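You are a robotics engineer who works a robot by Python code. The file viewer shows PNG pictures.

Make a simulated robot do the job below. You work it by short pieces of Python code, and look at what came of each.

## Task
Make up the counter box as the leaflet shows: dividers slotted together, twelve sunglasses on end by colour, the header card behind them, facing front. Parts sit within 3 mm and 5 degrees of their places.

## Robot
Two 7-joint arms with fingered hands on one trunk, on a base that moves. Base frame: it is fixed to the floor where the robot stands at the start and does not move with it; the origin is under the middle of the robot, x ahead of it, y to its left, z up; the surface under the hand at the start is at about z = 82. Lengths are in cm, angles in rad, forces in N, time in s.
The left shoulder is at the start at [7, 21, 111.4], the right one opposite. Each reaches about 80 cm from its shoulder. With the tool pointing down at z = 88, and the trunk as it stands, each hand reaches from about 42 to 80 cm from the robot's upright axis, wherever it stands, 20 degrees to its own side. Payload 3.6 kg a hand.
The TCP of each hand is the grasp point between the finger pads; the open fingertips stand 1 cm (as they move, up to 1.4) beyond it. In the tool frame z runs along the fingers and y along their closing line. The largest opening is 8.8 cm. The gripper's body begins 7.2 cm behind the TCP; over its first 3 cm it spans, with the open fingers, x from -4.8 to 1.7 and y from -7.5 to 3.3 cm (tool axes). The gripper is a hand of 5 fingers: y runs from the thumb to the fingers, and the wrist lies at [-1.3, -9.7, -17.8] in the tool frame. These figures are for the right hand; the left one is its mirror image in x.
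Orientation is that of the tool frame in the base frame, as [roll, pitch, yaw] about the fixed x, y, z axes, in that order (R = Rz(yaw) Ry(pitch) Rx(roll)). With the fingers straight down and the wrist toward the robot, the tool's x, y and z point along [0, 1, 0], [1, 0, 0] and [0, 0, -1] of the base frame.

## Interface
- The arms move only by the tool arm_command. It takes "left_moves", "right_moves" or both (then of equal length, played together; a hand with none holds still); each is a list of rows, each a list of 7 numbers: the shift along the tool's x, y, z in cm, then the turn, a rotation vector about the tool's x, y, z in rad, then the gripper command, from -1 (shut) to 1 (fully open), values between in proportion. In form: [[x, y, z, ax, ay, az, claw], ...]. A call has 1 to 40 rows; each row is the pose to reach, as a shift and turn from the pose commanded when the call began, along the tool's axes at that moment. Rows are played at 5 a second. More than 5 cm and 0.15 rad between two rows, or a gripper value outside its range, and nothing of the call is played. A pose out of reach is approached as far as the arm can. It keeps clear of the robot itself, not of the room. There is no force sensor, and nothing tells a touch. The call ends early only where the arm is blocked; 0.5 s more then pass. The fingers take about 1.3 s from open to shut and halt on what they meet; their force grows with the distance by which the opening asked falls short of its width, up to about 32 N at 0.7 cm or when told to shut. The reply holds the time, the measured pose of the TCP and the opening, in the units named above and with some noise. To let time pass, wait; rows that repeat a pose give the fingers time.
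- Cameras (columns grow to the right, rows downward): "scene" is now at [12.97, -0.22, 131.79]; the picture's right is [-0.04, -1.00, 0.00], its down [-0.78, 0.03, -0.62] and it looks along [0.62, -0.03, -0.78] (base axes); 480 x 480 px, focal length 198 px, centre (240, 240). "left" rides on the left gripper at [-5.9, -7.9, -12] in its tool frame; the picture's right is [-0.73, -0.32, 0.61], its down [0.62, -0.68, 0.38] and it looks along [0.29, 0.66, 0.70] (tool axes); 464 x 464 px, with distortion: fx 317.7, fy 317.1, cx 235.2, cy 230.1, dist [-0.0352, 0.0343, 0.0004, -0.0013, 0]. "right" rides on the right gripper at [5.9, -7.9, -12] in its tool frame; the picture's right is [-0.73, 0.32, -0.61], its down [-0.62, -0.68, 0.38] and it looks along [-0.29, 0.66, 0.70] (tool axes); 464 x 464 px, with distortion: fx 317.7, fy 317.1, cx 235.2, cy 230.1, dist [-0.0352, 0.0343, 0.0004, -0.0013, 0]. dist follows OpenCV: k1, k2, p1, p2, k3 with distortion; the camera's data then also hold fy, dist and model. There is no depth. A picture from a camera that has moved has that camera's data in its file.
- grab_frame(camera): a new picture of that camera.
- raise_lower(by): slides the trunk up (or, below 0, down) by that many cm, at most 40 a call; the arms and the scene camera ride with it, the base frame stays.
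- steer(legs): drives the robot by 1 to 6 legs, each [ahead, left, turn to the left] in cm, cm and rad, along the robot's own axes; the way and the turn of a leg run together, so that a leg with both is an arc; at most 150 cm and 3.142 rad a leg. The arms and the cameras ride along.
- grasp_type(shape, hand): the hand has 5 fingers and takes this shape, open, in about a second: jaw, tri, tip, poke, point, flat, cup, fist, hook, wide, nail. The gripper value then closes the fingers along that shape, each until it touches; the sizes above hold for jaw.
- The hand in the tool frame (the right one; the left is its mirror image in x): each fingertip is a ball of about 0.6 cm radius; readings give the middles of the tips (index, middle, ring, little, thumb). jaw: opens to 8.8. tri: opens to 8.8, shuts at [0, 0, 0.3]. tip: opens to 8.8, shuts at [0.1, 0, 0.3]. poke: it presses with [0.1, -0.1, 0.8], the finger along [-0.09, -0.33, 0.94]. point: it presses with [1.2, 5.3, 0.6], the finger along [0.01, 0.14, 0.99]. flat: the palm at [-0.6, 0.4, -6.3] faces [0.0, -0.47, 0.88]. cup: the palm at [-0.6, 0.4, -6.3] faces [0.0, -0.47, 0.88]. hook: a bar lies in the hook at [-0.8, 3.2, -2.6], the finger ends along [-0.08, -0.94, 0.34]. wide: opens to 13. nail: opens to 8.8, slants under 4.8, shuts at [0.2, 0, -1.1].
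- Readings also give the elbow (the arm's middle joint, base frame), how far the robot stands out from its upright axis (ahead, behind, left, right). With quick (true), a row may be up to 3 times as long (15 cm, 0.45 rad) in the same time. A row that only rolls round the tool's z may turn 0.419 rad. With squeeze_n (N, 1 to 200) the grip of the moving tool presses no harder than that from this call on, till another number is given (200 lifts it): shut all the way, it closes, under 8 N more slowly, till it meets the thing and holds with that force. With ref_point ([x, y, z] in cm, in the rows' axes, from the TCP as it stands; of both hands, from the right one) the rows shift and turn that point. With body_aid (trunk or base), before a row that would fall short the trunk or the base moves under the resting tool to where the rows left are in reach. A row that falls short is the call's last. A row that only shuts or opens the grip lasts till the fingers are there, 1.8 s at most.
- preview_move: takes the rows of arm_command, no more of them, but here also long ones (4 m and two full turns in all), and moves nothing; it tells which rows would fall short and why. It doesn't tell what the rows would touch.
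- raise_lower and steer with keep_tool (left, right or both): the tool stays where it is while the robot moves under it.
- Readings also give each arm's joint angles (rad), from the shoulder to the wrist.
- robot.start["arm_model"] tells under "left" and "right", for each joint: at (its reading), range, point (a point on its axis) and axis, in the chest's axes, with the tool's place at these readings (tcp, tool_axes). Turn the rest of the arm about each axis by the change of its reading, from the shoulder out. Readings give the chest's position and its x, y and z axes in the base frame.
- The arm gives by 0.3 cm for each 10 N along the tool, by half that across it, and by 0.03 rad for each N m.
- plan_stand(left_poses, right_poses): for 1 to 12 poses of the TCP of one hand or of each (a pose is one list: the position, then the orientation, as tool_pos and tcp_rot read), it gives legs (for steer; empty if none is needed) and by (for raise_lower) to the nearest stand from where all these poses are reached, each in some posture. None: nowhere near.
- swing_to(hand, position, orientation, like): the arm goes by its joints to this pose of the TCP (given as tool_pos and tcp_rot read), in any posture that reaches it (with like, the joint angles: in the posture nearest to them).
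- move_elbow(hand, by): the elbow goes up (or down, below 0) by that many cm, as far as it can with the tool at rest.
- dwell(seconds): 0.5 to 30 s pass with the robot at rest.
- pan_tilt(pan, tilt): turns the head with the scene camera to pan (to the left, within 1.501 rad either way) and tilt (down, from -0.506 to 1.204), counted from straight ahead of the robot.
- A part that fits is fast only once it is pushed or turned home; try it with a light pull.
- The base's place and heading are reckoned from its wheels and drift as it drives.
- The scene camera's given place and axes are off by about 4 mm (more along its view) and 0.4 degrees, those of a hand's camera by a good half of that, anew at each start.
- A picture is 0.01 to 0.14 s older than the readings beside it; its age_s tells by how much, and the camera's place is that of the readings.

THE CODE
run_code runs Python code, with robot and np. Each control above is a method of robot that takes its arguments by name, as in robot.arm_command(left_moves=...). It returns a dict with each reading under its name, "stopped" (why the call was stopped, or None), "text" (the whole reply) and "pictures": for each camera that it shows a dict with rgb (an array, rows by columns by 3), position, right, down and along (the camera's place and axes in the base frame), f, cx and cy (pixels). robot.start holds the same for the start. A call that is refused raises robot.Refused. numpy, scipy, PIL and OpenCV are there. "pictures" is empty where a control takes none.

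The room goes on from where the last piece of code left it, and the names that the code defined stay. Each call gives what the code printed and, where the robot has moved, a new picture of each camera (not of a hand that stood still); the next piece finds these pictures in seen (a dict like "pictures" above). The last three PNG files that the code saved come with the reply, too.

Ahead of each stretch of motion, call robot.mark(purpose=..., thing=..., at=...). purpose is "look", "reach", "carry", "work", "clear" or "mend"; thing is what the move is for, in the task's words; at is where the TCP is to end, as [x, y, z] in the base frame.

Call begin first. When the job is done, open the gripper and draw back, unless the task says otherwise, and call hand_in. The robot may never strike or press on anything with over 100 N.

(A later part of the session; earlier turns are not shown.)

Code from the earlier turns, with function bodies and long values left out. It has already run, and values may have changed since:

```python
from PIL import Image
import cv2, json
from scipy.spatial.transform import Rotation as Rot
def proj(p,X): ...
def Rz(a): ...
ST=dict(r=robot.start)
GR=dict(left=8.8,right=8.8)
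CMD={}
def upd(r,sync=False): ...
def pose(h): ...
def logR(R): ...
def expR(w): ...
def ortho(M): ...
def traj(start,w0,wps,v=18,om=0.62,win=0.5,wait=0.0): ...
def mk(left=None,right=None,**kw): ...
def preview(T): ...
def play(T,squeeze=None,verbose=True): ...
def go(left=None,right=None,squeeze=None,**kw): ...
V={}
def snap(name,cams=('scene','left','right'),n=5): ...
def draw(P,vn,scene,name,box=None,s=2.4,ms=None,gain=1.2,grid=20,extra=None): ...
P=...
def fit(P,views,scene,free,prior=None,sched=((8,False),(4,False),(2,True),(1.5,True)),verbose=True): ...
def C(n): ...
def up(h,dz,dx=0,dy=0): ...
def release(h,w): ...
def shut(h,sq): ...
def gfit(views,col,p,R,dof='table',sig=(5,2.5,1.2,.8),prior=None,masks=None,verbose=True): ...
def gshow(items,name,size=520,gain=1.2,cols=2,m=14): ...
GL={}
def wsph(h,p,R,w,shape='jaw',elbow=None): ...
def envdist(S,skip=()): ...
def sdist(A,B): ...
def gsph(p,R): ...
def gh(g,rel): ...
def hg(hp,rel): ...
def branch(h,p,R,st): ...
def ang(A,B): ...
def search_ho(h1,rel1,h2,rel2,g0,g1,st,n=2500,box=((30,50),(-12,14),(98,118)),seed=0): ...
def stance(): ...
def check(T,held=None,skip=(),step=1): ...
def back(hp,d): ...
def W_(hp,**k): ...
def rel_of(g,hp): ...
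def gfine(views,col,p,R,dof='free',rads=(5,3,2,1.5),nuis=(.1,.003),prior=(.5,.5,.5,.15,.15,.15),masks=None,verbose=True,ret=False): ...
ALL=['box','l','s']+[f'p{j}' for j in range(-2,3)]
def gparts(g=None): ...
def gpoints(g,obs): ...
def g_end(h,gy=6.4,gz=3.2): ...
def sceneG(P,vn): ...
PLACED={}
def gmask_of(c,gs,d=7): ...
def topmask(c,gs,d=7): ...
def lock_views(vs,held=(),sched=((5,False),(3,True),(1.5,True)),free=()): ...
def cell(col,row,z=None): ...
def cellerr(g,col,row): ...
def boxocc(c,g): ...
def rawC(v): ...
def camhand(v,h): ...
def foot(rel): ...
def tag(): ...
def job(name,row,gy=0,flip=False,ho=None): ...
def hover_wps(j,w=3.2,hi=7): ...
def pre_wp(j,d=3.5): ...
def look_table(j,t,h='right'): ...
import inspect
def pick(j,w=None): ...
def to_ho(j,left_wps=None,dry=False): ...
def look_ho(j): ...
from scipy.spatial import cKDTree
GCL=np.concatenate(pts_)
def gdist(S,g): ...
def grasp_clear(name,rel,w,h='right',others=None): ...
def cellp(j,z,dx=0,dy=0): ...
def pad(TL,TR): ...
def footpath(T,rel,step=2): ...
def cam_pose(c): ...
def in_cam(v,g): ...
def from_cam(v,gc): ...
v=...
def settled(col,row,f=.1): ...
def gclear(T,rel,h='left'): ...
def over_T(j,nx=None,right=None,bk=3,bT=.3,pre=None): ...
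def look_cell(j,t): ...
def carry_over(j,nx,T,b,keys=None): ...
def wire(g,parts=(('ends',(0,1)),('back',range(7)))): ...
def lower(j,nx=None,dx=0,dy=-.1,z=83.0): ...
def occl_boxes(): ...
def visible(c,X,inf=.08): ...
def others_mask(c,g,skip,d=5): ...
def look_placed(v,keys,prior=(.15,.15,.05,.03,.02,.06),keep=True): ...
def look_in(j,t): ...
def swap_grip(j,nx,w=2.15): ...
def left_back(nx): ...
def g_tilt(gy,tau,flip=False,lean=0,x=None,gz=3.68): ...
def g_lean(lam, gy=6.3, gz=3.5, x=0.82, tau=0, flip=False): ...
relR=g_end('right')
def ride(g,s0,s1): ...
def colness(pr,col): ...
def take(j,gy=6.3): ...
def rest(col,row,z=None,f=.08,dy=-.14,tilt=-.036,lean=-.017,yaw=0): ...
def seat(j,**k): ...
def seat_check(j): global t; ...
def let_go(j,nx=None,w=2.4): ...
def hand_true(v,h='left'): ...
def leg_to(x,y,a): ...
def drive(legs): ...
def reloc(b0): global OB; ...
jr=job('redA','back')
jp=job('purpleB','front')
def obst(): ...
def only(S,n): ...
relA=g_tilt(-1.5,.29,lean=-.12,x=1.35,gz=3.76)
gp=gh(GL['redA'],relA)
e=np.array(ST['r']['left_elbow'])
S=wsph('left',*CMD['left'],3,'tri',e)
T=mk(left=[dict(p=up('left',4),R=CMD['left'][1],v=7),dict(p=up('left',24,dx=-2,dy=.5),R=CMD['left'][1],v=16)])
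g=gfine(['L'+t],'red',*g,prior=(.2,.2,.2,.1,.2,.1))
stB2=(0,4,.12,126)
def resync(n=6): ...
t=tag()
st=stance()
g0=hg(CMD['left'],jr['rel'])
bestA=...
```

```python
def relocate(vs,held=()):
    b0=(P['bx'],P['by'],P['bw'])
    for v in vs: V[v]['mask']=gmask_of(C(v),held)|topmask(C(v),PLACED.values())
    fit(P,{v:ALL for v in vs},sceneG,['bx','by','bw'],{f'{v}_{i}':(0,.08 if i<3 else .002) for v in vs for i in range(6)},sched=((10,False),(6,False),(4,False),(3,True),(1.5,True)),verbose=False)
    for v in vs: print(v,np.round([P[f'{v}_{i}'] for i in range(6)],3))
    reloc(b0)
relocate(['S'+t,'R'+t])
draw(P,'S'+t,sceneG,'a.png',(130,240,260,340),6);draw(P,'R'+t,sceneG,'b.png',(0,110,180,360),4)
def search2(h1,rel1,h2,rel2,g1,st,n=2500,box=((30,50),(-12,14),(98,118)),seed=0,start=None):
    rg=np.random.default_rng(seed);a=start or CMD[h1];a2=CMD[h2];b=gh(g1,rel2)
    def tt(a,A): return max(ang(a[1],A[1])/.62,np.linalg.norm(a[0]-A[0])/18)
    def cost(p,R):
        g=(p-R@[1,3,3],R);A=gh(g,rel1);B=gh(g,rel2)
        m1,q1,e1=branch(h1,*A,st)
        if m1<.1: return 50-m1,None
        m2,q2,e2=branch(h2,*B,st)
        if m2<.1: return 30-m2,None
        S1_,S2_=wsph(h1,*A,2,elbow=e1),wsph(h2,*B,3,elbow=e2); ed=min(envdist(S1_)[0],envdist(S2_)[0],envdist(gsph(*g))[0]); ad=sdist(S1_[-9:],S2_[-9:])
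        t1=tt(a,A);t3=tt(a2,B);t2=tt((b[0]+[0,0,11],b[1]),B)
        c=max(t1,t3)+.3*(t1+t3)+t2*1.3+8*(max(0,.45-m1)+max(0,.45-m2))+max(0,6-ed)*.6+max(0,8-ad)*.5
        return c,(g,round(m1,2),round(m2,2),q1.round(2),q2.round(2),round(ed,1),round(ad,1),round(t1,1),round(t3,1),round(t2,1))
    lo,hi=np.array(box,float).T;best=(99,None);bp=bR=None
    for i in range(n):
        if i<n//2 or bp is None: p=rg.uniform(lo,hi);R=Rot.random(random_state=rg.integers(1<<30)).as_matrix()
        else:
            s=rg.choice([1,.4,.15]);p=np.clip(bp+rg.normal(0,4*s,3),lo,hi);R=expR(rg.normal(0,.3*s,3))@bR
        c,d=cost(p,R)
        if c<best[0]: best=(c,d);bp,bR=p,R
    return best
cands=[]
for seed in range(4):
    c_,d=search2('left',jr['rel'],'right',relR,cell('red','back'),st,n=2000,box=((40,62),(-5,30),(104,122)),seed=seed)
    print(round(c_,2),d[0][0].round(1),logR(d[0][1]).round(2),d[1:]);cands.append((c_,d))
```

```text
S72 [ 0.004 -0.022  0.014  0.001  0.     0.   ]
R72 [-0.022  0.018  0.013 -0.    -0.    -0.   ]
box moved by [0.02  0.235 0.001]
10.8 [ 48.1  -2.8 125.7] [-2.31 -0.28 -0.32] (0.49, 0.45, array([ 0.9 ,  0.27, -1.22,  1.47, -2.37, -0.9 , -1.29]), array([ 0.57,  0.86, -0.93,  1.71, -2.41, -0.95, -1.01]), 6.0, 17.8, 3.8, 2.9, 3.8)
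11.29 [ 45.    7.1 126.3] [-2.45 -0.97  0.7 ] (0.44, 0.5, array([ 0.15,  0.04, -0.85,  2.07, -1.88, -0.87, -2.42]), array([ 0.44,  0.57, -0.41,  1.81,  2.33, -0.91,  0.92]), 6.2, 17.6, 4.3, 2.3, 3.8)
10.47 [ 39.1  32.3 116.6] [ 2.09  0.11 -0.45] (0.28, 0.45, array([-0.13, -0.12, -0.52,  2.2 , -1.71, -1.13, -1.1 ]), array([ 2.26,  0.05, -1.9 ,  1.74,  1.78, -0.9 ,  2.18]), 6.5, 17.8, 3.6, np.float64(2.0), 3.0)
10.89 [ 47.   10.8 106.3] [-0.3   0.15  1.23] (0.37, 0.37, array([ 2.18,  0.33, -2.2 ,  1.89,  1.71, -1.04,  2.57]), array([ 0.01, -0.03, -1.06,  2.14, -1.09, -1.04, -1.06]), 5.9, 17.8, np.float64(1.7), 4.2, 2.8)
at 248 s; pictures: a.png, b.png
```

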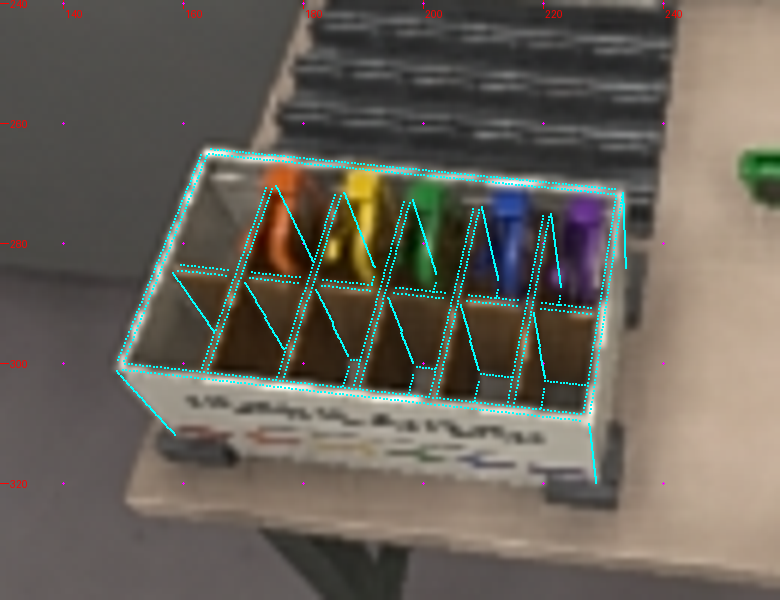

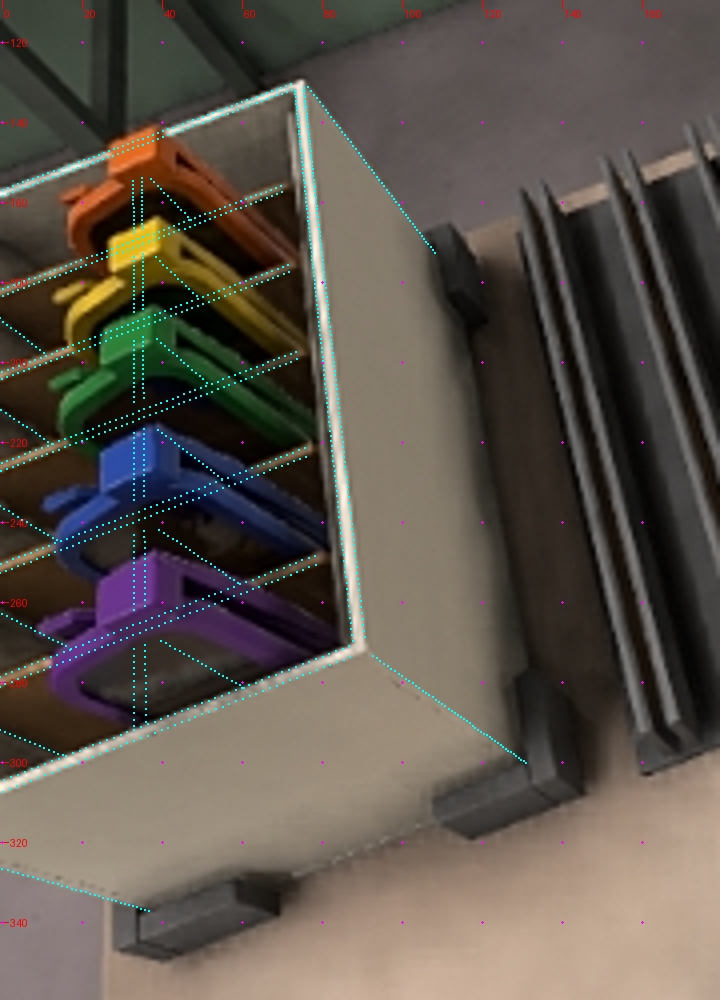

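```python
src=inspect.getsource(search2).replace("if m2<.1: return 30-m2,None","if m2<.1: return 30-m2,None\n        if qok and not qok(q1,q2): return 29,None").replace("start=None):","start=None,qok=None,init=None):").replace("    for i in range(n):\n        if i<n//2 or bp is None","    if init is not None: bp,bR=init[0]+init[1]@[1,3,3],init[1];best=cost(bp,bR)\n    for i in range(n):\n        if (i<n//2 and init is None) or bp is None")
exec(src,globals())
c_,d=search2('left',jr['rel'],'right',relR,cell('red','back'),st,n=1500,box=((40,62),(-5,30),(104,122)),qok=lambda a,b:a[4]>.5 and b[4]>.2,init=(np.array([57,19,111.]),expR(np.array([-.92,.75,1.75]))))
print(round(c_,2),d[0][0].round(1),logR(d[0][1]).round(2),d[1:]);HOA=d[0]
hpL=gh(HOA,jr['rel']);preR=back(gh(HOA,relR),3.5);print(hpL[0].round(1),preR[0].round(1))
mid=(CMD['right'][0]+preR[0])/2+[-4,-4,5]
T=mk(left=[W_(hpL)],right=[W_(preR,w=3.1)]);check(T,held={'left':jr['rel']});print(gclear(T,jr['rel']));preview(T);
```

```text
10.91 [ 55.7  18.2 111.3] [-0.84  0.8   1.68] (0.45, 0.46, array([ 1.9 ,  0.73, -2.03,  1.5 ,  2.29, -0.97,  2.25]), array([ 2.09,  0.06, -2.11,  2.03,  0.7 , -0.94, -0.48]), 6.3, 17.6, 2.9, 4.7, 3.0)
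[ 56.6  22.  112. ] [ 45.5  19.  113.3]
26 rows {'left env': (6.87, 'header:1', 10), 'left margin': (0.28, '', 3), 'right env': (6.22, 'header:7', 4), 'right margin': (0.29, '', 0), 'hands': (5.91, '', 18), 'glasses env': (5.51, 'header:1', 6), 'glasses-other hand': (0.21, '', 17)}
[34.69, 33.19, 30.91, 28.54, 26.36, 24.16, 22.09, 20.15, 18.25, 16.56, 14.74, 12.73, 10.14, 7.33, 4.81, 2.91, 1.23, 0.96, 0.93, 1.53, 2.07, 2.01, 2.0, 2.31, 2.36, 2.4]
26 rows: every row is in reach
left fingertips at the last pose, as now bent (base frame): [[57.3, 22.4, 110.3], [55.9, 21.9, 110.5], [53.3, 26.1, 114.4], [52.2, 26.1, 114.6], [57.1, 21.2, 113.4]]
right fingertips at the last pose, as now bent (base frame): [[45.6, 19.6, 111.0], [45.5, 20.9, 111.8], [41.0, 19.4, 115.4], [40.4, 19.9, 116.0], [46.5, 17.9, 115.2]]
at 248 s; pictures: scene
```

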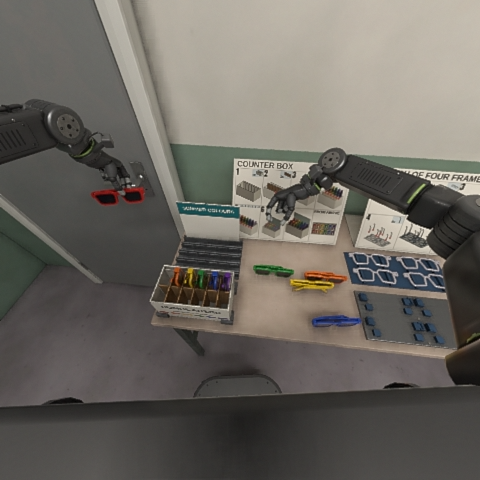

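```python
def slerp(R0,R1,s): return R0@expR(s*logR(R0.T@R1))
via=back(gh(HOA,relR),9)[0]+[0,-2,0]
T=mk(left=[W_(hpL)],right=[dict(p=via,R=slerp(CMD['right'][1],preR[1],.85),w=3.1,om=.7),W_(preR,v=10)]);check(T,held={'left':jr['rel']});g_=gclear(T,jr['rel']);print(g_);r=preview(T)
assert min(g_)>2 and 'every row' in r['text']
robot.mark(purpose='carry',thing='red sunglasses',at=hpL[0].round(1).tolist())
play(T)
t=tag();snap(t,('left','right'));g=hg(pose('left'),jr['rel'])
g1=gfit(['R'+t,'L'+t],'red',*g,'free',verbose=False);g2=gfine(['R'+t,'L'+t],'red',*g1)
print('in-hand shift',(g[1].T@(g2[0]-g[0])).round(2),logR(g[1].T@g2[1]).round(3));jr['g']=g2
gshow([('R'+t,*g2),('L'+t,*g2)],'a.png')
```

```text
24 rows {'left env': (6.87, 'header:1', 10), 'left margin': (0.28, '', 3), 'right env': (7.01, 'header:7', 3), 'right margin': (0.3, '', 0), 'hands': (6.24, '', 23), 'glasses env': (5.51, 'header:1', 6), 'glasses-other hand': (2.18, '', 23)}
[34.66, 33.07, 30.68, 28.26, 26.1, 24.02, 22.15, 20.31, 18.83, 17.36, 15.43, 12.97, 10.67, 8.79, 6.97, 6.12, 6.64, 7.18, 7.14, 6.42, 5.03, 3.69, 2.76, 2.4]
24 rows: every row is in reach
left fingertips at the last pose, as now bent (base frame): [[57.3, 22.4, 110.3], [55.9, 21.9, 110.5], [53.3, 26.1, 114.4], [52.2, 26.1, 114.6], [57.1, 21.2, 113.4]]
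right fingertips at the last pose, as now bent (base frame): [[45.6, 19.6, 111.0], [45.5, 20.9, 111.8], [41.0, 19.4, 115.4], [40.4, 19.9, 116.0], [46.5, 17.9, 115.2]]
left at [ 56.78  21.93 111.99] err [ 0.19 -0.05  0.02] [-0.001 -0.001  0.   ] w 2.0 q [1.95, 0.72, -2.1, 1.52, 2.33, -0.94, 2.24]
right at [ 45.31  18.79 113.29] err [ 0.17  0.02 -0.06] [ 0.002  0.005 -0.004] w 3.15 q [2.04, 0.1, -2.0, 2.15, 0.73, -1.1, -0.47]
left at [ 56.65  21.86 111.94] err [ 0.06 -0.12 -0.03] [-0.001 -0.001  0.   ] w 2.02 q [1.95, 0.72, -2.1, 1.52, 2.33, -0.94, 2.24]
right at [ 45.64  18.88 113.28] err [ 0.16 -0.1  -0.04] [-0.     0.006 -0.   ] w 3.15 q [2.04, 0.1, -2.01, 2.15, 0.71, -1.09, -0.49]
fine red [ 55.82  17.76 111.32] [-0.841  0.809  1.646] n [(165, 0.9), (210, 0.81)] med 0.31 sd [0.064 0.041 0.025 0.004 0.002 0.003] nuis [ 0.038 -0.197 -0.078 -0.002 -0.     0.001]
in-hand shift [-0.19  0.02 -0.26] [ 0.024  0.006 -0.024]
at 254 s; pictures: scene, right, left, a.png
```

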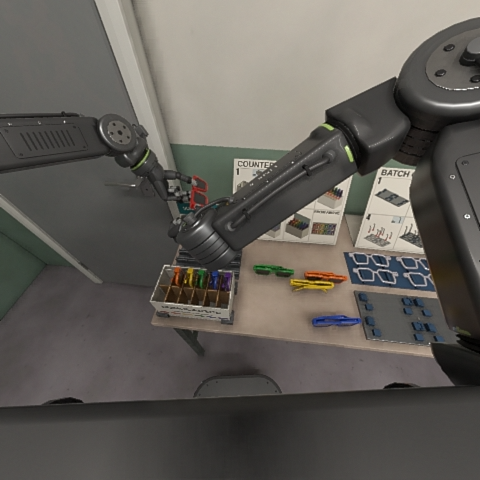

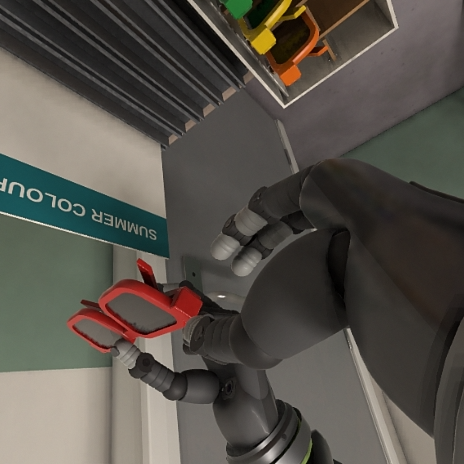

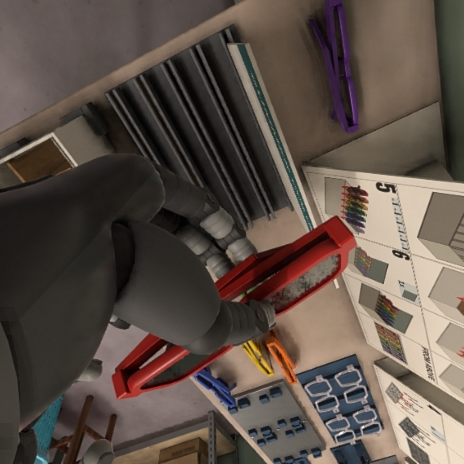

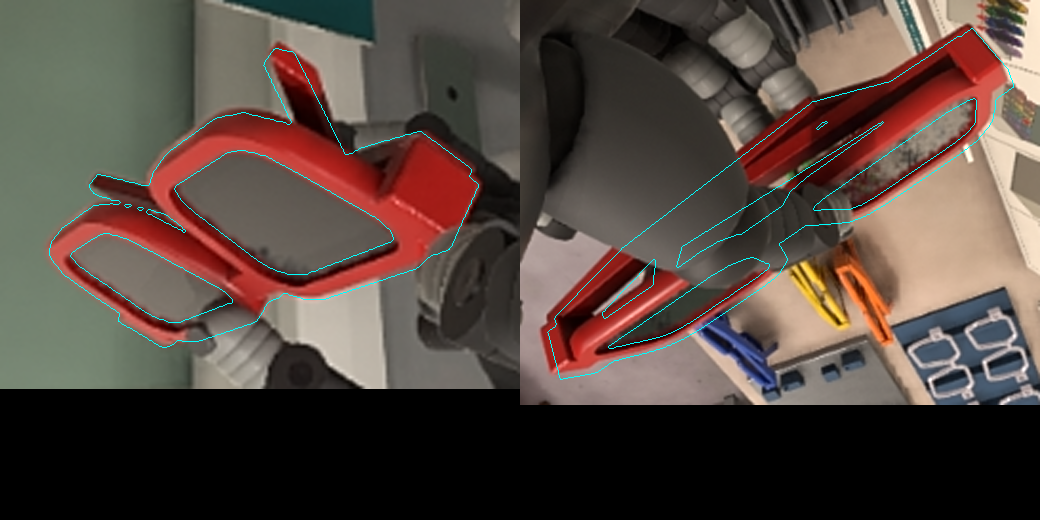

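```python
relR=(np.array([.85,6.3,3.27]),g_end('right')[1]);gr=gh(jr['g'],relR)
e=pose('right')[0]-CMD['right'][0];print(e.round(2));gr=(gr[0]-.5*e,gr[1])
robot.mark(purpose='reach',thing='red sunglasses',at=gr[0].round(1).tolist())
go(right=[W_(back(gr,1.6),v=6),W_(gr,v=4)],win=.3)
r=shut('right',8)
t=tag();snap(t,('right',));g=gfine(['R'+t],'red',*jr['g'],prior=(.15,.15,.15,.05,.05,.05));print(rel_of(g,pose('right'))[0].round(2),r['right_fingertips'])
gshow([('R'+t,*g)],'a.png',m=30)
```

```text
[ 0.16 -0.1  -0.04]
right at [ 49.3   19.7  112.87] err [ 0.26 -0.03 -0.03] [0.002 0.006 0.001] w 3.15 q [2.01, 0.09, -2.04, 2.03, 0.71, -1.03, -0.55]
right at [ 49.33  19.74 112.87] err [ 0.29  0.01 -0.03] [0.004 0.007 0.003] w 1.25 q [2.01, 0.09, -2.04, 2.02, 0.71, -1.03, -0.55]
fine red [ 55.82  17.63 111.35] [-0.854  0.841  1.676] n [(144, 0.76)] med 0.27 sd [0.065 0.044 0.026 0.008 0.003 0.004] nuis []
[1.1  5.98 3.44] [[0.75, 1.07, 0.5], [-0.84, 1.05, 0.36], [-2.04, -0.65, -5.09], [-3.01, -0.63, -5.59], [0.02, -1.38, 0.21]]
at 258 s; pictures: scene, right, a.png
```

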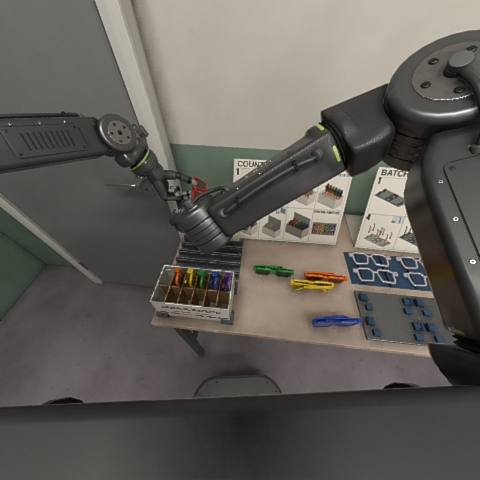

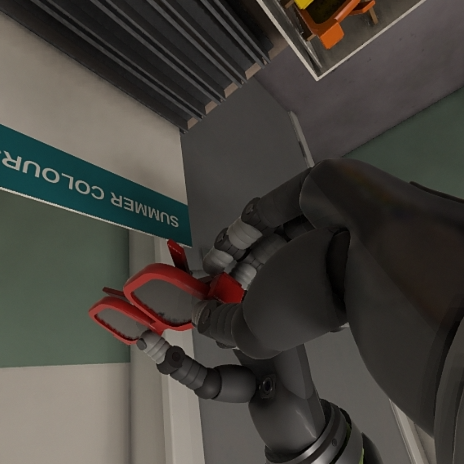

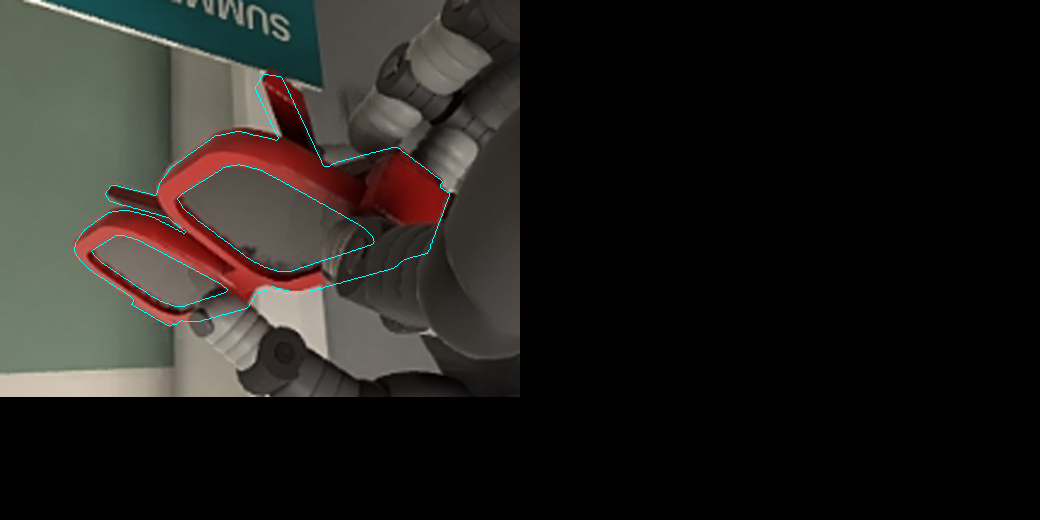

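```python
rel=rel_of(g,pose('right'));print(logR(rel[1]@relR[1].T).round(3));gO=PLACED['orange','back'];print(cellerr(gO,'orange','back'))
def tipsph(h,hp,w,tips=None):
    S=wsph(h,*hp,w,'tri');return S
for nm,rl in(('as is',rel),('higher',(np.array([.85,6.5,3.27]),relR[1])),('higher+tilt',(np.array([.85,6.4,3.27]),Rz(-.15)@relR[1])),('higher-tilt',(np.array([.85,6.4,3.27]),Rz(.15)@relR[1]))):
    hp=gh(rest('red','back',dy=0,lean=0),rl)
    print(nm,[gdist(wsph('right',*hp,w,'tri'),gO) for w in(1.25,2.0,2.4)],hp[1][:,2].round(2))
```

```text
[ 0.007 -0.028 -0.032]
foot [ 0.22 -0.08 -0.04] mid [-0.17  0.1  -0.05] turn [-1.5 -3.2  0. ] deg
as is [(0.34, 21), (-0.03, 21), (-0.22, 21)] [ 0.03 -0.03 -1.  ]
higher [(0.23, 21), (-0.05, 21), (-0.16, 21)] [ 0.04 -0.   -1.  ]
higher+tilt [(0.42, 21), (0.18, 21), (0.1, 21)] [ 0.03 -0.15 -0.99]
higher-tilt [(-0.0, 21), (-0.37, 21), (-0.55, 21)] [ 0.04  0.15 -0.99]
at 258 s; pictures: none, as the robot has not moved
```

```python
robot.mark(purpose='clear',thing='red sunglasses',at=back(CMD['left'],4)[0].round(1).tolist())
release('left',3.6)
relR2=rel_of(g,CMD['right'])
a=gh(cell('red','back',99),relR2);b=gh(cell('red','back',93.4),relR2)
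bk=back(CMD['left'],4);print(bk[0].round(1))
TL=traj(CMD['left'],GR['left'],[W_(bk,v=10),dict(p=bk[0]+[-2,14,2],R=bk[1])])
TR=traj(CMD['right'],GR['right'],[dict(p=a[0]+[1,0,2],R=a[1]),W_(b,v=9)],wait=.5)
T=pad(TL,TR);check(T,held={'right':relR2},skip=('boxfill',));print(gclear(T,relR2,'right'))
print([round(float(min(cKDTree(GCL[::10]@gg[1].T+gg[0]).query(GCL[::10]@hg(x[:2],relR2)[1].T+hg(x[:2],relR2)[0])[0].min() for gg in PLACED.values())),1) for x in T['right']]);preview(T);
```

```text
left at [ 56.64  21.86 111.95] err [ 0.05 -0.12 -0.02] [-0.004 -0.001  0.   ] w 3.49 q [1.95, 0.72, -2.1, 1.52, 2.33, -0.94, 2.24]
[ 55.5  25.6 113.4]
25 rows {'left env': (6.88, 'header:1', 0), 'left margin': (0.16, '', 8), 'right env': (12.85, 'box:5', 24), 'right margin': (0.37, '', 11), 'hands': (3.02, '', 0), 'glasses env': (0.24, 'box:0', 24), 'glasses-other hand': (0.57, '', 0)}
[0.56, 0.95, 2.53, 5.01, 8.05, 11.26, 13.92, 15.4, 15.77, 15.41, 15.04, 14.7, 14.39, 14.1, 13.74, 13.3, 12.88, 12.5, 12.32, 12.38, 12.74, 13.31, 13.98, 14.48, 14.69]
[17.2, 17.2, 17.2, 17.0, 16.6, 16.1, 15.8, 15.5, 15.2, 14.5, 12.9, 11.4, 9.9, 8.4, 7.0, 6.1, 5.7, 5.6, 5.0, 4.2, 2.9, 1.8, 1.6, 1.5, 1.4]
25 rows: every row is in reach
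left fingertips at the last pose, as now bent (base frame): [[54.1, 40.2, 113.1], [52.8, 39.8, 113.1], [50.4, 43.0, 117.7], [49.4, 43.0, 118.0], [54.0, 38.4, 117.7]]
right fingertips at the last pose, as now bent (base frame): [[40.9, 30.6, 106.2], [42.4, 30.4, 106.3], [43.7, 29.2, 112.1], [44.7, 29.1, 112.5], [41.5, 28.1, 106.5]]
at 259 s; pictures: scene, left
```

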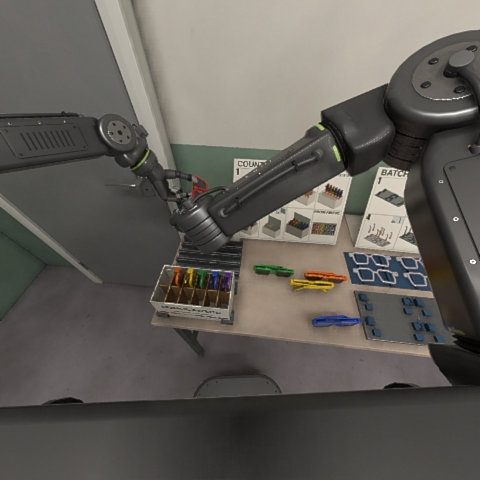

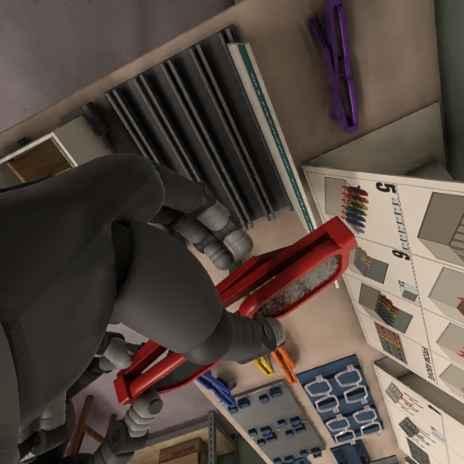

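```python
ST0=(-8.6,3.9,0,127);preL=ride(pre_wp(job('redB','front')),ST0,stance())
TL=traj(CMD['left'],GR['left'],[W_(bk,v=10),dict(p=bk[0]+[-1,8,2],R=slerp(bk[1],preL[1],.12)),dict(p=np.array([49,44,113.]),R=slerp(bk[1],preL[1],.6),w=3.1)])
T=pad(TL,TR);check(T,held={'right':relR2},skip=('boxfill',));g_=gclear(T,relR2,'right');print(g_);r=preview(T)
assert min(g_[3:])>2 and 'every row' in r['text']
robot.mark(purpose='carry',thing='red sunglasses',at=b[0].round(1).tolist())
play(T)
t=tag();snap(t,('left','right'));v='R'+t;g0=hg(CMD['right'],relR2);lock_views([v],[g0])
g=gfine([v],'red',*g0,prior=(.12,.12,.1,.05,.05,.04),rads=(7,5,4,3,2,1.5));print(cellerr(g,'red','back'))
SET={k:PLACED[k] for k in PLACED}
gshow([(v,*g)]+look_placed(v,[('orange','back'),('yellow','back')],keep=False),'a.png',m=12,gain=1.4)
```

```text
25 rows {'left env': (6.88, 'header:1', 0), 'left margin': (-0.23, '', 15), 'right env': (12.85, 'box:5', 24), 'right margin': (0.37, '', 11), 'hands': (3.02, '', 0), 'glasses env': (0.24, 'box:0', 24), 'glasses-other hand': (0.58, '', 0)}
[0.56, 0.96, 2.59, 5.17, 7.96, 10.08, 11.37, 11.98, 12.49, 12.92, 13.33, 13.74, 14.15, 14.46, 14.43, 14.03, 13.43, 12.85, 12.45, 12.36, 12.65, 13.03, 13.49, 13.86, 14.02]
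25 rows: left hand would fall short: row 11, 12, 13, 14, 15, 16, 17, 18, 19, 20, 21, 22, 23, 24, 25 (row 11: joint 3, 5, 6 at its end (1 is at the shoulder); short by 0.8 cm and 0.07 rad; no clear posture reaches the last pose from here; it does with the base 7.1 cm ahead and 7.1 to the left; it does with the tool turned by [-0.017, -0.157, 0.209] rad about the base axes; with body_aid the robot looks for a place from which the rows are in reach)
left fingertips at the last pose, as now bent (base frame): [[47.3, 43.3, 111.5], [47.2, 42.5, 112.6], [47.0, 46.2, 117.3], [46.9, 46.1, 118.2], [51.4, 44.6, 113.8]]
right fingertips at the last pose, as now bent (base frame): [[40.9, 30.6, 106.2], [42.4, 30.4, 106.3], [43.7, 29.2, 112.1], [44.7, 29.1, 112.5], [41.5, 28.1, 106.5]]
Traceback (most recent call last):
  File "code137", line 4, in <module>
    assert min(g_[3:])>2 and 'every row' in r['text']
           ^^^^^^^^^^^^^^^^^^^^^^^^^^^^^^^^^^^^^^^^^^
AssertionError
at 259 s; pictures: scene
```

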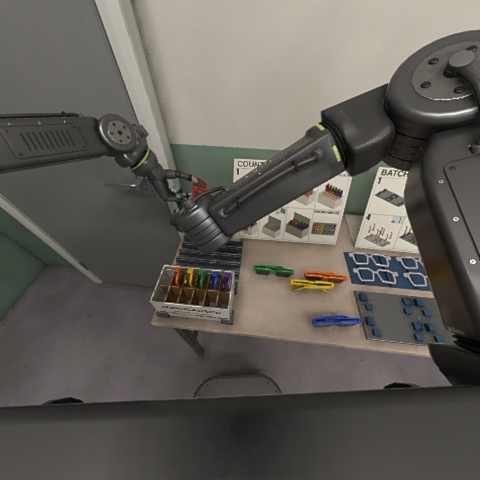

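```python
Rn=Rz(-.3)@g_tilt(0,.25)[1]
TL=traj(CMD['left'],GR['left'],[W_(bk,v=10),dict(p=bk[0]+[0,9,1],R=slerp(bk[1],Rn,.22)),dict(p=np.array([53,43,111.]),R=Rn,w=3.1)])
T=pad(TL,TR);check(T,held={'right':relR2},skip=('boxfill',));g_=gclear(T,relR2,'right');print(g_);r=preview(T)
assert min(g_[3:])>2 and 'every row' in r['text']
robot.mark(purpose='carry',thing='red sunglasses',at=b[0].round(1).tolist())
play(T)
t=tag();snap(t,('left','right'));v='R'+t;g0=hg(CMD['right'],relR2);lock_views([v],[g0])
g=gfine([v],'red',*g0,prior=(.12,.12,.1,.05,.05,.04),rads=(7,5,4,3,2,1.5));print(cellerr(g,'red','back'))
SET={k:PLACED[k] for k in PLACED}
gshow([(v,*g)]+look_placed(v,[('orange','back'),('yellow','back')],keep=False),'a.png',m=12,gain=1.4)
```

```text
25 rows {'left env': (6.89, 'header:1', 0), 'left margin': (0.19, '', 9), 'right env': (12.85, 'box:5', 24), 'right margin': (0.37, '', 11), 'hands': (3.03, '', 0), 'glasses env': (0.24, 'box:0', 24), 'glasses-other hand': (0.58, '', 0)}
[0.56, 0.99, 2.41, 4.25, 6.16, 8.16, 9.95, 11.08, 11.53, 11.65, 11.74, 11.85, 11.95, 12.06, 12.21, 12.38, 12.58, 12.81, 13.15, 13.67, 14.41, 15.24, 15.93, 16.36, 16.49]
25 rows: every row is in reach
left fingertips at the last pose, as now bent (base frame): [[55.1, 41.6, 110.2], [55.5, 43.0, 110.2], [54.4, 44.7, 115.8], [54.6, 45.6, 116.3], [50.8, 43.7, 111.4]]
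right fingertips at the last pose, as now bent (base frame): [[40.9, 30.6, 106.2], [42.4, 30.4, 106.3], [43.7, 29.2, 112.1], [44.7, 29.1, 112.5], [41.5, 28.1, 106.5]]
left at [ 53.16  42.96 111.04] err [ 0.16 -0.04  0.04] [ 0.001 -0.002 -0.005] w 3.2 q [1.95, 0.99, -1.96, 1.48, 1.77, -1.12, 0.02]
right at [ 41.45  29.47 106.59] err [ 0.14  0.04 -0.02] [0.006 0.001 0.   ] w 1.26 q [1.61, -0.01, -1.64, 1.47, 1.57, -0.89, 0.09]
R75 [ 0.167 -0.056 -0.094  0.001 -0.     0.001]; 
fine red [ 38.23  28.09 100.47] [1.181 1.221 1.168] n [(173, 0.81)] med 0.34 sd [0.019 0.022 0.063 0.002 0.003 0.007] nuis []
foot [ 0.44 -0.57 11.07] mid [ 0.42 -0.26 11.06] turn [-2.6 -0.1  0.7] deg
orange back foot [ 0.08 -0.   -0.04] mid [-0.18  0.04 -0.05] turn [-0.3 -2.1 -2.4] deg
yellow back foot [ 0.24 -0.22 -0.04] mid [-0.1  -0.21 -0.04] turn [-0.1 -2.8  0.1] deg
at 265 s; pictures: scene, right, left, a.png
```

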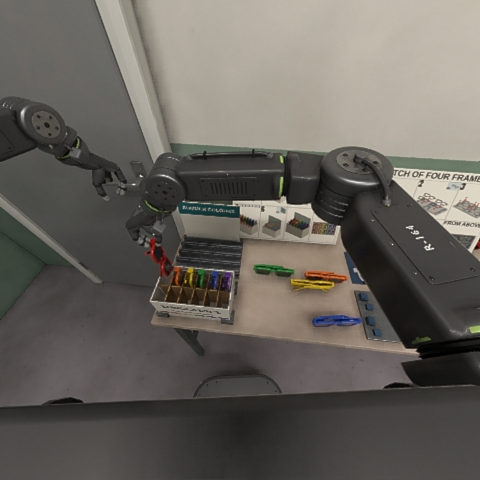

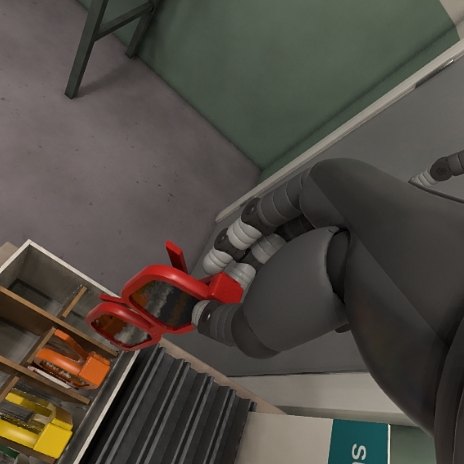

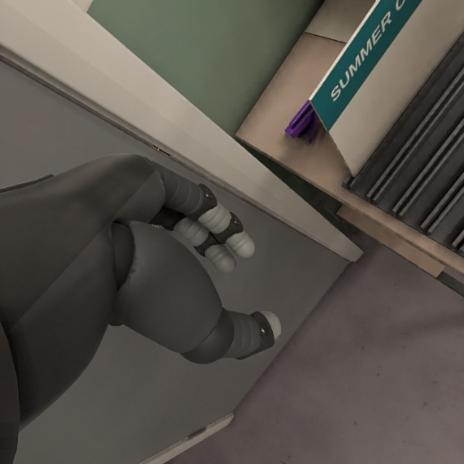

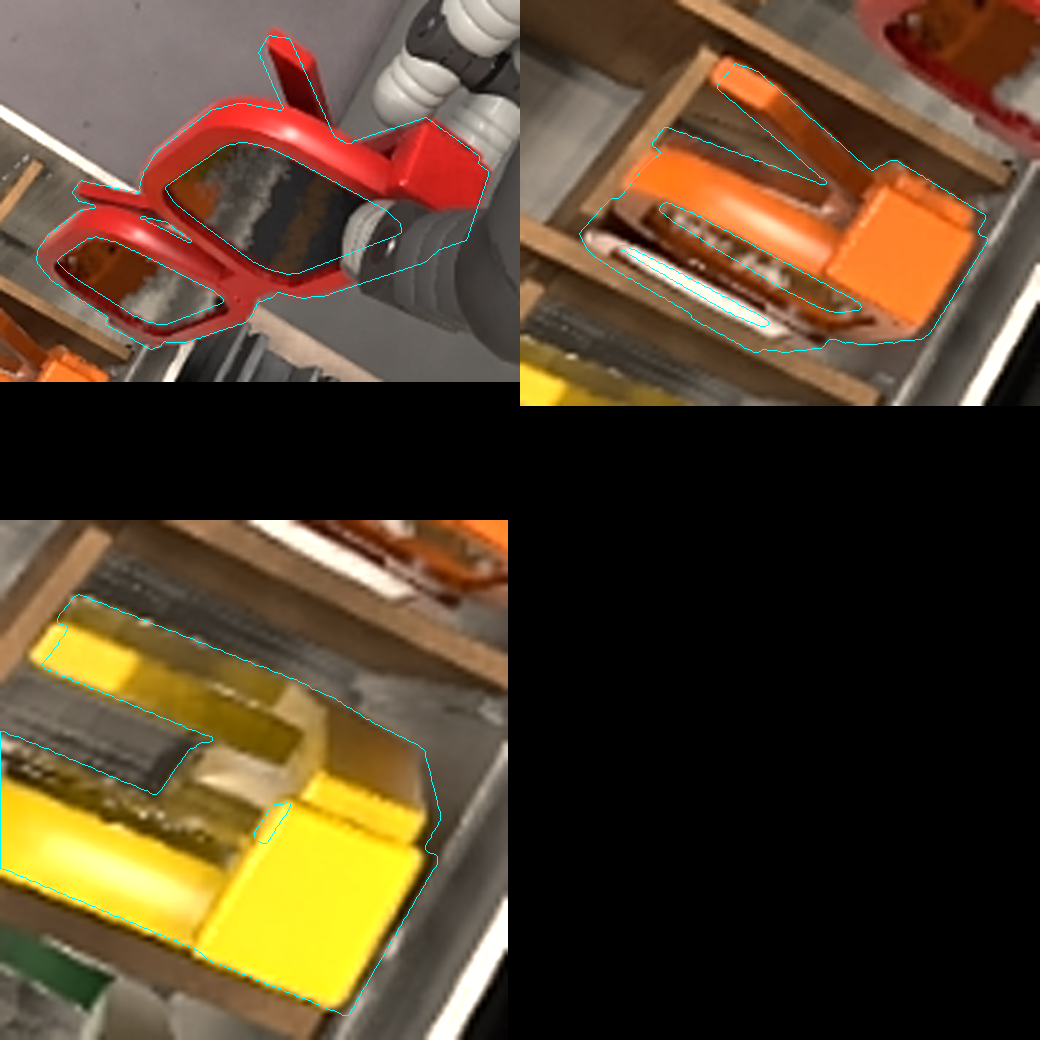

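```python
def rest(col,row,z=None,f=.08,dy=-.04,tilt=-.038,lean=-.005,yaw=0):
    c=cell(col,row,z);Qb=Rz(P['bw']);R=expR(Qb@[lean,tilt,0])@Rz(yaw)@c[1];ft=np.array([.7,-6.94,2.7])
    return c[0]+c[1]@ft+Qb@[f,dy,0]-R@ft,R
def look_in(j,t):
    h=j.get('h','left');v=h[0].upper()+t;g0=hg(CMD[h],j['relL2']);lock_views([v],[g0]);c=C(v);g0=from_cam(v,j['gc'])
    print('unmoved',cellerr(g0,j['col'],j['row']))
    g=gfine([v],j['col'],*g0,prior=(.08,.15,.05,.03,.015,.02),rads=(7,5,4,3,2,1.5),masks=[others_mask(c,g0,(j['col'],j['row']))])
    print('now    ',cellerr(g,j['col'],j['row']));j['g']=g;j['v']=v;j['relL3']=rel_of(g,CMD[h]);return [(v,*g0),(v,*g)]
def lower(j,nx=None,dx=0,dy=-.03,z=83.0):
    h=j.get('h','left');rel=j['relL2'];H=lambda z,d=0,e=0:gh(cellp(j,z,d,e),rel)
    TL=traj(CMD[h],GR[h],[W_(H(92.9),v=2.5,om=.12),W_(H(89.5),v=5),W_(H(z,dx,dy),v=8)],win=.3)
    robot.mark(purpose='carry',thing=j['thing'],at=H(P['zs'],dx)[0].round(1).tolist())
    if nx:
        gp=gh(GL[nx['name']],nx['rel']);TR=traj(CMD['right'],GR['right'],[W_(back(gp,2),v=4),W_(gp,v=3)],win=.3,wait=.6);play(pad(TL,TR))
    else: play({h:TL})
    j['gc']=in_cam(j['v'],j['g'])
def seat_check(j,**k):
    global t
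    h=j.get('h','left');gc=in_cam(j['v'],j['g'])
    go(**{h:[W_(gh(rest(j['col'],j['row'],P['zs']+.02,**k),j['relL3']),v=3,om=.15)]},win=.2);j['gc']=gc
    t=tag();snap(t,(h,));it=look_in(j,t)
    r=rest(j['col'],j['row'],**k);g=j['g'];f=np.array([.7,-6.94,2.7]);e=g[0]+g[1]@f-r[0]-r[1]@f;a=np.degrees(logR(g[1]@r[1].T));print('foot err',e.round(2),a.round(1))
    return it,(np.abs(e[:2]).max()<.18 and abs(e[2])<.2 and abs(a[2])<2)
j=jr;j.update(h='right',g=g,v=v,relL2=rel_of(g,CMD['right']))
lower(j)
t=tag();snap(t,('right',));gshow(look_in(j,t),'a.png',m=6,gain=1.5)
```

```text
right at [41.03 29.28 96.11] err [ 0.13 -0.09 -0.02] [0.001 0.005 0.002] w 1.17 q [1.43, -0.02, -1.79, 1.43, 1.4, -0.68, 0.12]
R76 [ 0.255 -0.061  0.023  0.002 -0.002 -0.   ]; 
unmoved foot [-0.03 -0.09  0.64] mid [-0.   -0.05  0.64] turn [-0.3  0.2  0.3] deg
fine red [37.74 28.46 90.03] [1.226 1.194 1.165] n [(86, 0.73)] med 0.41 sd [0.036 0.036 0.044 0.006 0.008 0.012] nuis []
now     foot [-0.12 -0.05  0.63] mid [-0.04  0.04  0.63] turn [-0.8  0.6 -1. ] deg
at 267 s; pictures: scene, right, a.png
```

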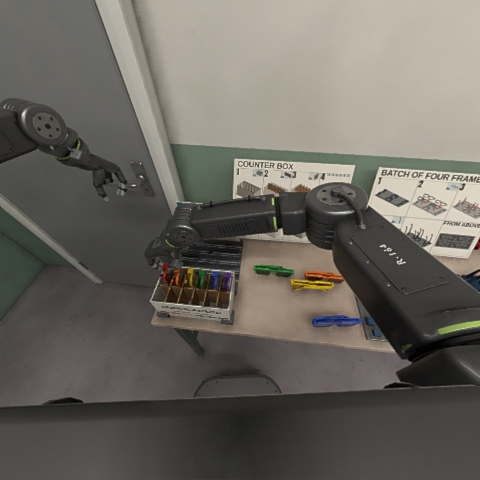

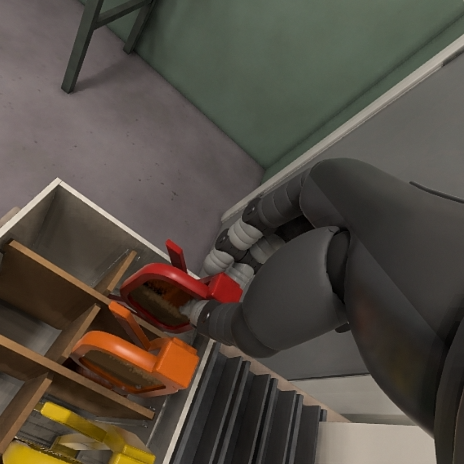

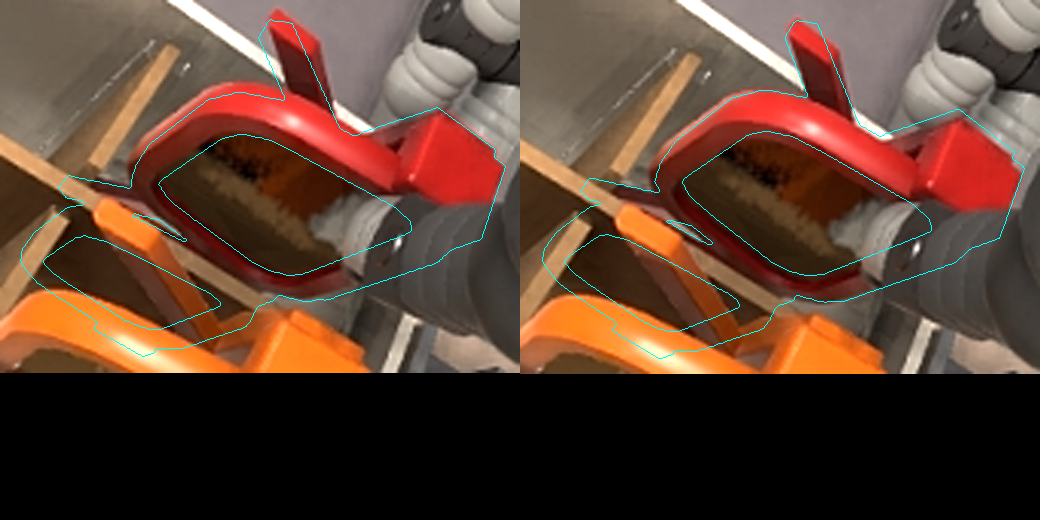

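```python
def let_go(j,nx=None,w=2.4):
    h=j.get('h','left');robot.mark(purpose='clear',thing=j['thing'],at=up(h,3.5).round(1).tolist())
    T={h:[(*CMD[h],w)]}
    if nx: T['right']=[(*CMD['right'],0)]
    r=play(T,squeeze=8)
    PLACED[j['col'],j['row']]=SET[j['col'],j['row']]=rest(j['col'],j['row'],tilt=-.052,f=.15);GL.pop(j['name'],None)
    if nx:
        nx['w']=r['right_width']
        if not 1.0<nx['w']<2.2: raise RuntimeError('odd width')
    return r
it,ok=seat_check(j,yaw=-.006)
if ok:
    let_go(j,w=2.3);t=tag();snap(t,('right',));lock_views(['R'+t]);it+=look_placed('R'+t,[('orange','back'),('red','back')],keep=False)
gshow(it,'a.png',m=6,gain=1.5)
```

```text
right at [40.62 29.29 95.61] err [ 0.16 -0.    0.08] [-0.002  0.001 -0.001] w 1.18 q [1.44, -0.02, -1.82, 1.47, 1.29, -0.66, 0.2]
R77 [ 0.209  0.058  0.076  0.001 -0.001  0.002]; 
unmoved foot [ 0.29 -0.07  0.01] mid [-0.   -0.02  0.01] turn [-0.4 -2.4 -0.6] deg
fine red [37.72 28.49 89.29] [1.215 1.136 1.179] n [(69, 0.62)] med 0.31 sd [0.041 0.061 0.044 0.01  0.008 0.012] nuis []
now     foot [0.2  0.03 0.01] mid [-0.03  0.02  0.01] turn [ 0.1 -1.9 -2.4] deg
foot err [0.1  0.05 0.03] [ 0.4  0.2 -2. ]
at 269 s; pictures: scene, right, a.png
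```

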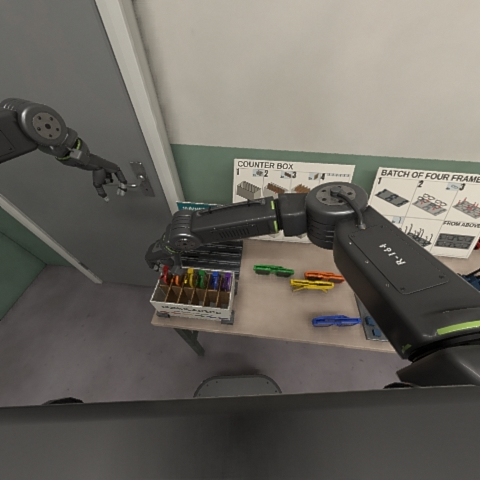

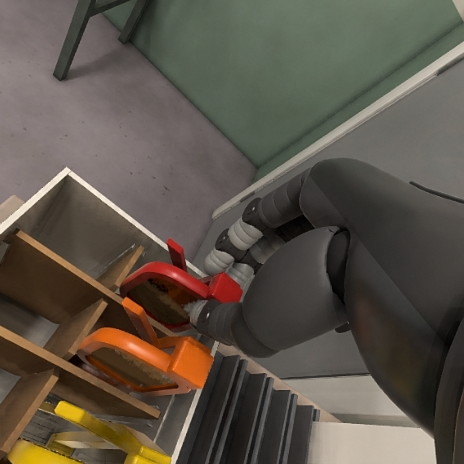

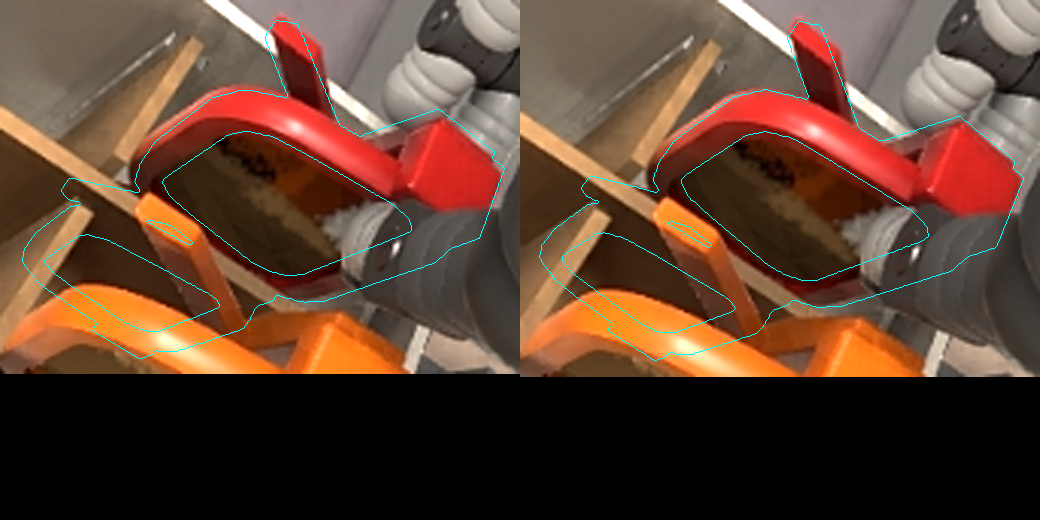

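```python
piv=j['g'][0]+j['g'][1]@[.7,-6.94,2.9];Q=Rz(.033)
go(right=[dict(p=piv+Q@(CMD['right'][0]-piv)+[-.08,0,0],R=Q@CMD['right'][1],om=.2)],win=.2)
let_go(j,w=2.3);t=tag();snap(t,('right',));lock_views(['R'+t]);it=look_placed('R'+t,[('orange','back'),('red','back')],keep=False)
gshow(it,'a.png',m=6,gain=1.5)
```

```text
right at [40.68 29.2  95.53] err [ 0.31 -0.08  0.  ] [ 0.001  0.004 -0.   ] w 1.24 q [1.43, -0.01, -1.82, 1.46, 1.33, -0.66, 0.14]
right at [40.5  29.26 95.56] err [ 0.13 -0.02  0.03] [0.001 0.004 0.002] w 2.24 q [1.43, -0.01, -1.82, 1.46, 1.33, -0.65, 0.13]
R78 [ 0.215  0.025  0.053  0.002 -0.001  0.002]; 
orange back foot [ 0.29  0.14 -0.04] mid [-0.09  0.08 -0.05] turn [ 0.5 -3.1 -2.5] deg
red back foot [ 0.21 -0.05 -0.02] mid [-0.05 -0.01 -0.02] turn [-0.3 -2.2 -3.2] deg
at 271 s; pictures: scene, right, a.png
```

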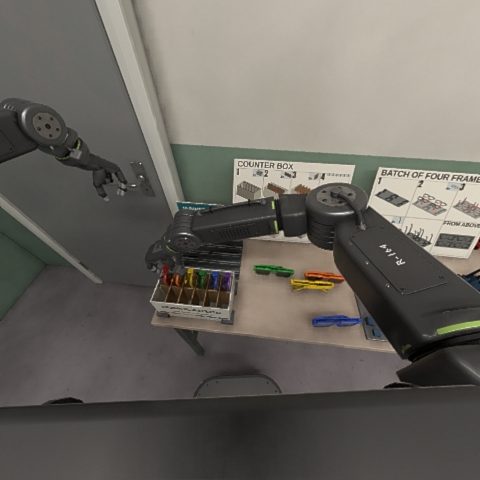

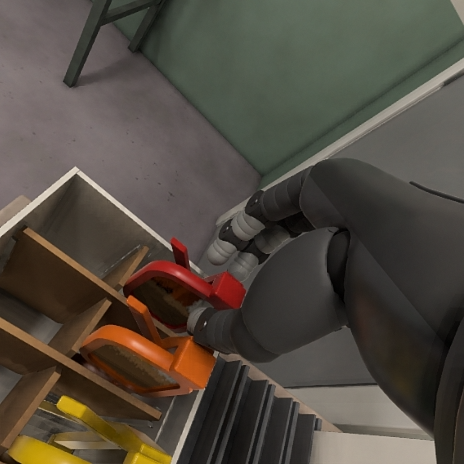

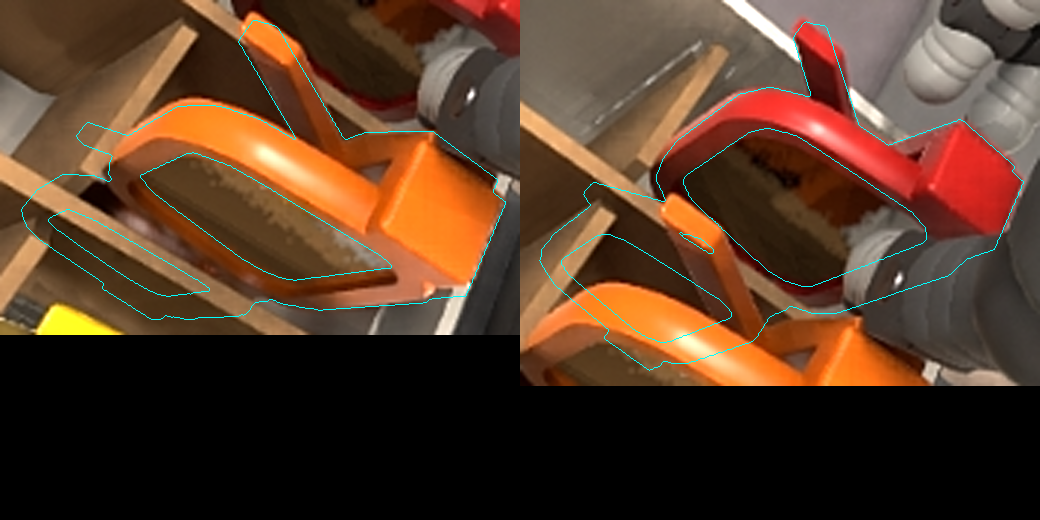

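```python
go(right=[dict(p=up('right',1.5,dy=.05),R=CMD['right'][1],v=4),dict(p=up('right',9),R=CMD['right'][1],v=14,w=3.2)],win=.3)
t=tag();snap(t,('right','scene'));lock_views(['R'+t])
gshow(look_placed('R'+t,[('red','back'),('orange','back'),('yellow','back')],keep=False),'a.png',m=8,gain=1.5,cols=3,size=400)
tiles=[]
for v in('S0','S1','S68','S72','S'+t):
    c=C(v);u=proj(c,np.array([68,-84,85.]));print(v,u.round(0));x0=int(np.clip(u[0]-40,0,400));y0=int(np.clip(u[1]-40,0,400))
    tiles.append(cv2.resize(np.clip(c['rgb'][y0:y0+80,x0:x0+80].astype('float32')*1.3,0,255).astype('uint8'),(400,400),interpolation=cv2.INTER_CUBIC))
tiles.append(tiles[0]*0)
Image.fromarray(np.concatenate([np.concatenate(tiles[:3],1),np.concatenate(tiles[3:],1)],0)).save('b.png')
```

```text
right at [ 40.57  29.42 104.48] err [ 0.2   0.14 -0.05] [0.001 0.004 0.002] w 3.04 q [1.59, 0.02, -1.72, 1.55, 1.47, -0.77, 0.14]
R79 [ 0.055  0.071 -0.019  0.001 -0.     0.001]; 
red back foot [ 0.04  0.12 -0.01] mid [-0.18  0.05 -0.02] turn [ 0.6 -1.8 -2.1] deg
orange back foot [ 0.39 -0.01 -0.04] mid [-0.1   0.08 -0.05] turn [-0.6 -4.  -2.9] deg
yellow back foot [ 0.19 -0.31 -0.03] mid [-0.19 -0.24 -0.04] turn [-0.5 -3.1 -1.4] deg
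S0 [461. 195.]
S1 [427. 209.]
S68 [408. 221.]
S72 [479. 244.]
S79 [479. 244.]
at 273 s; pictures: scene, right, a.png, b.png
```

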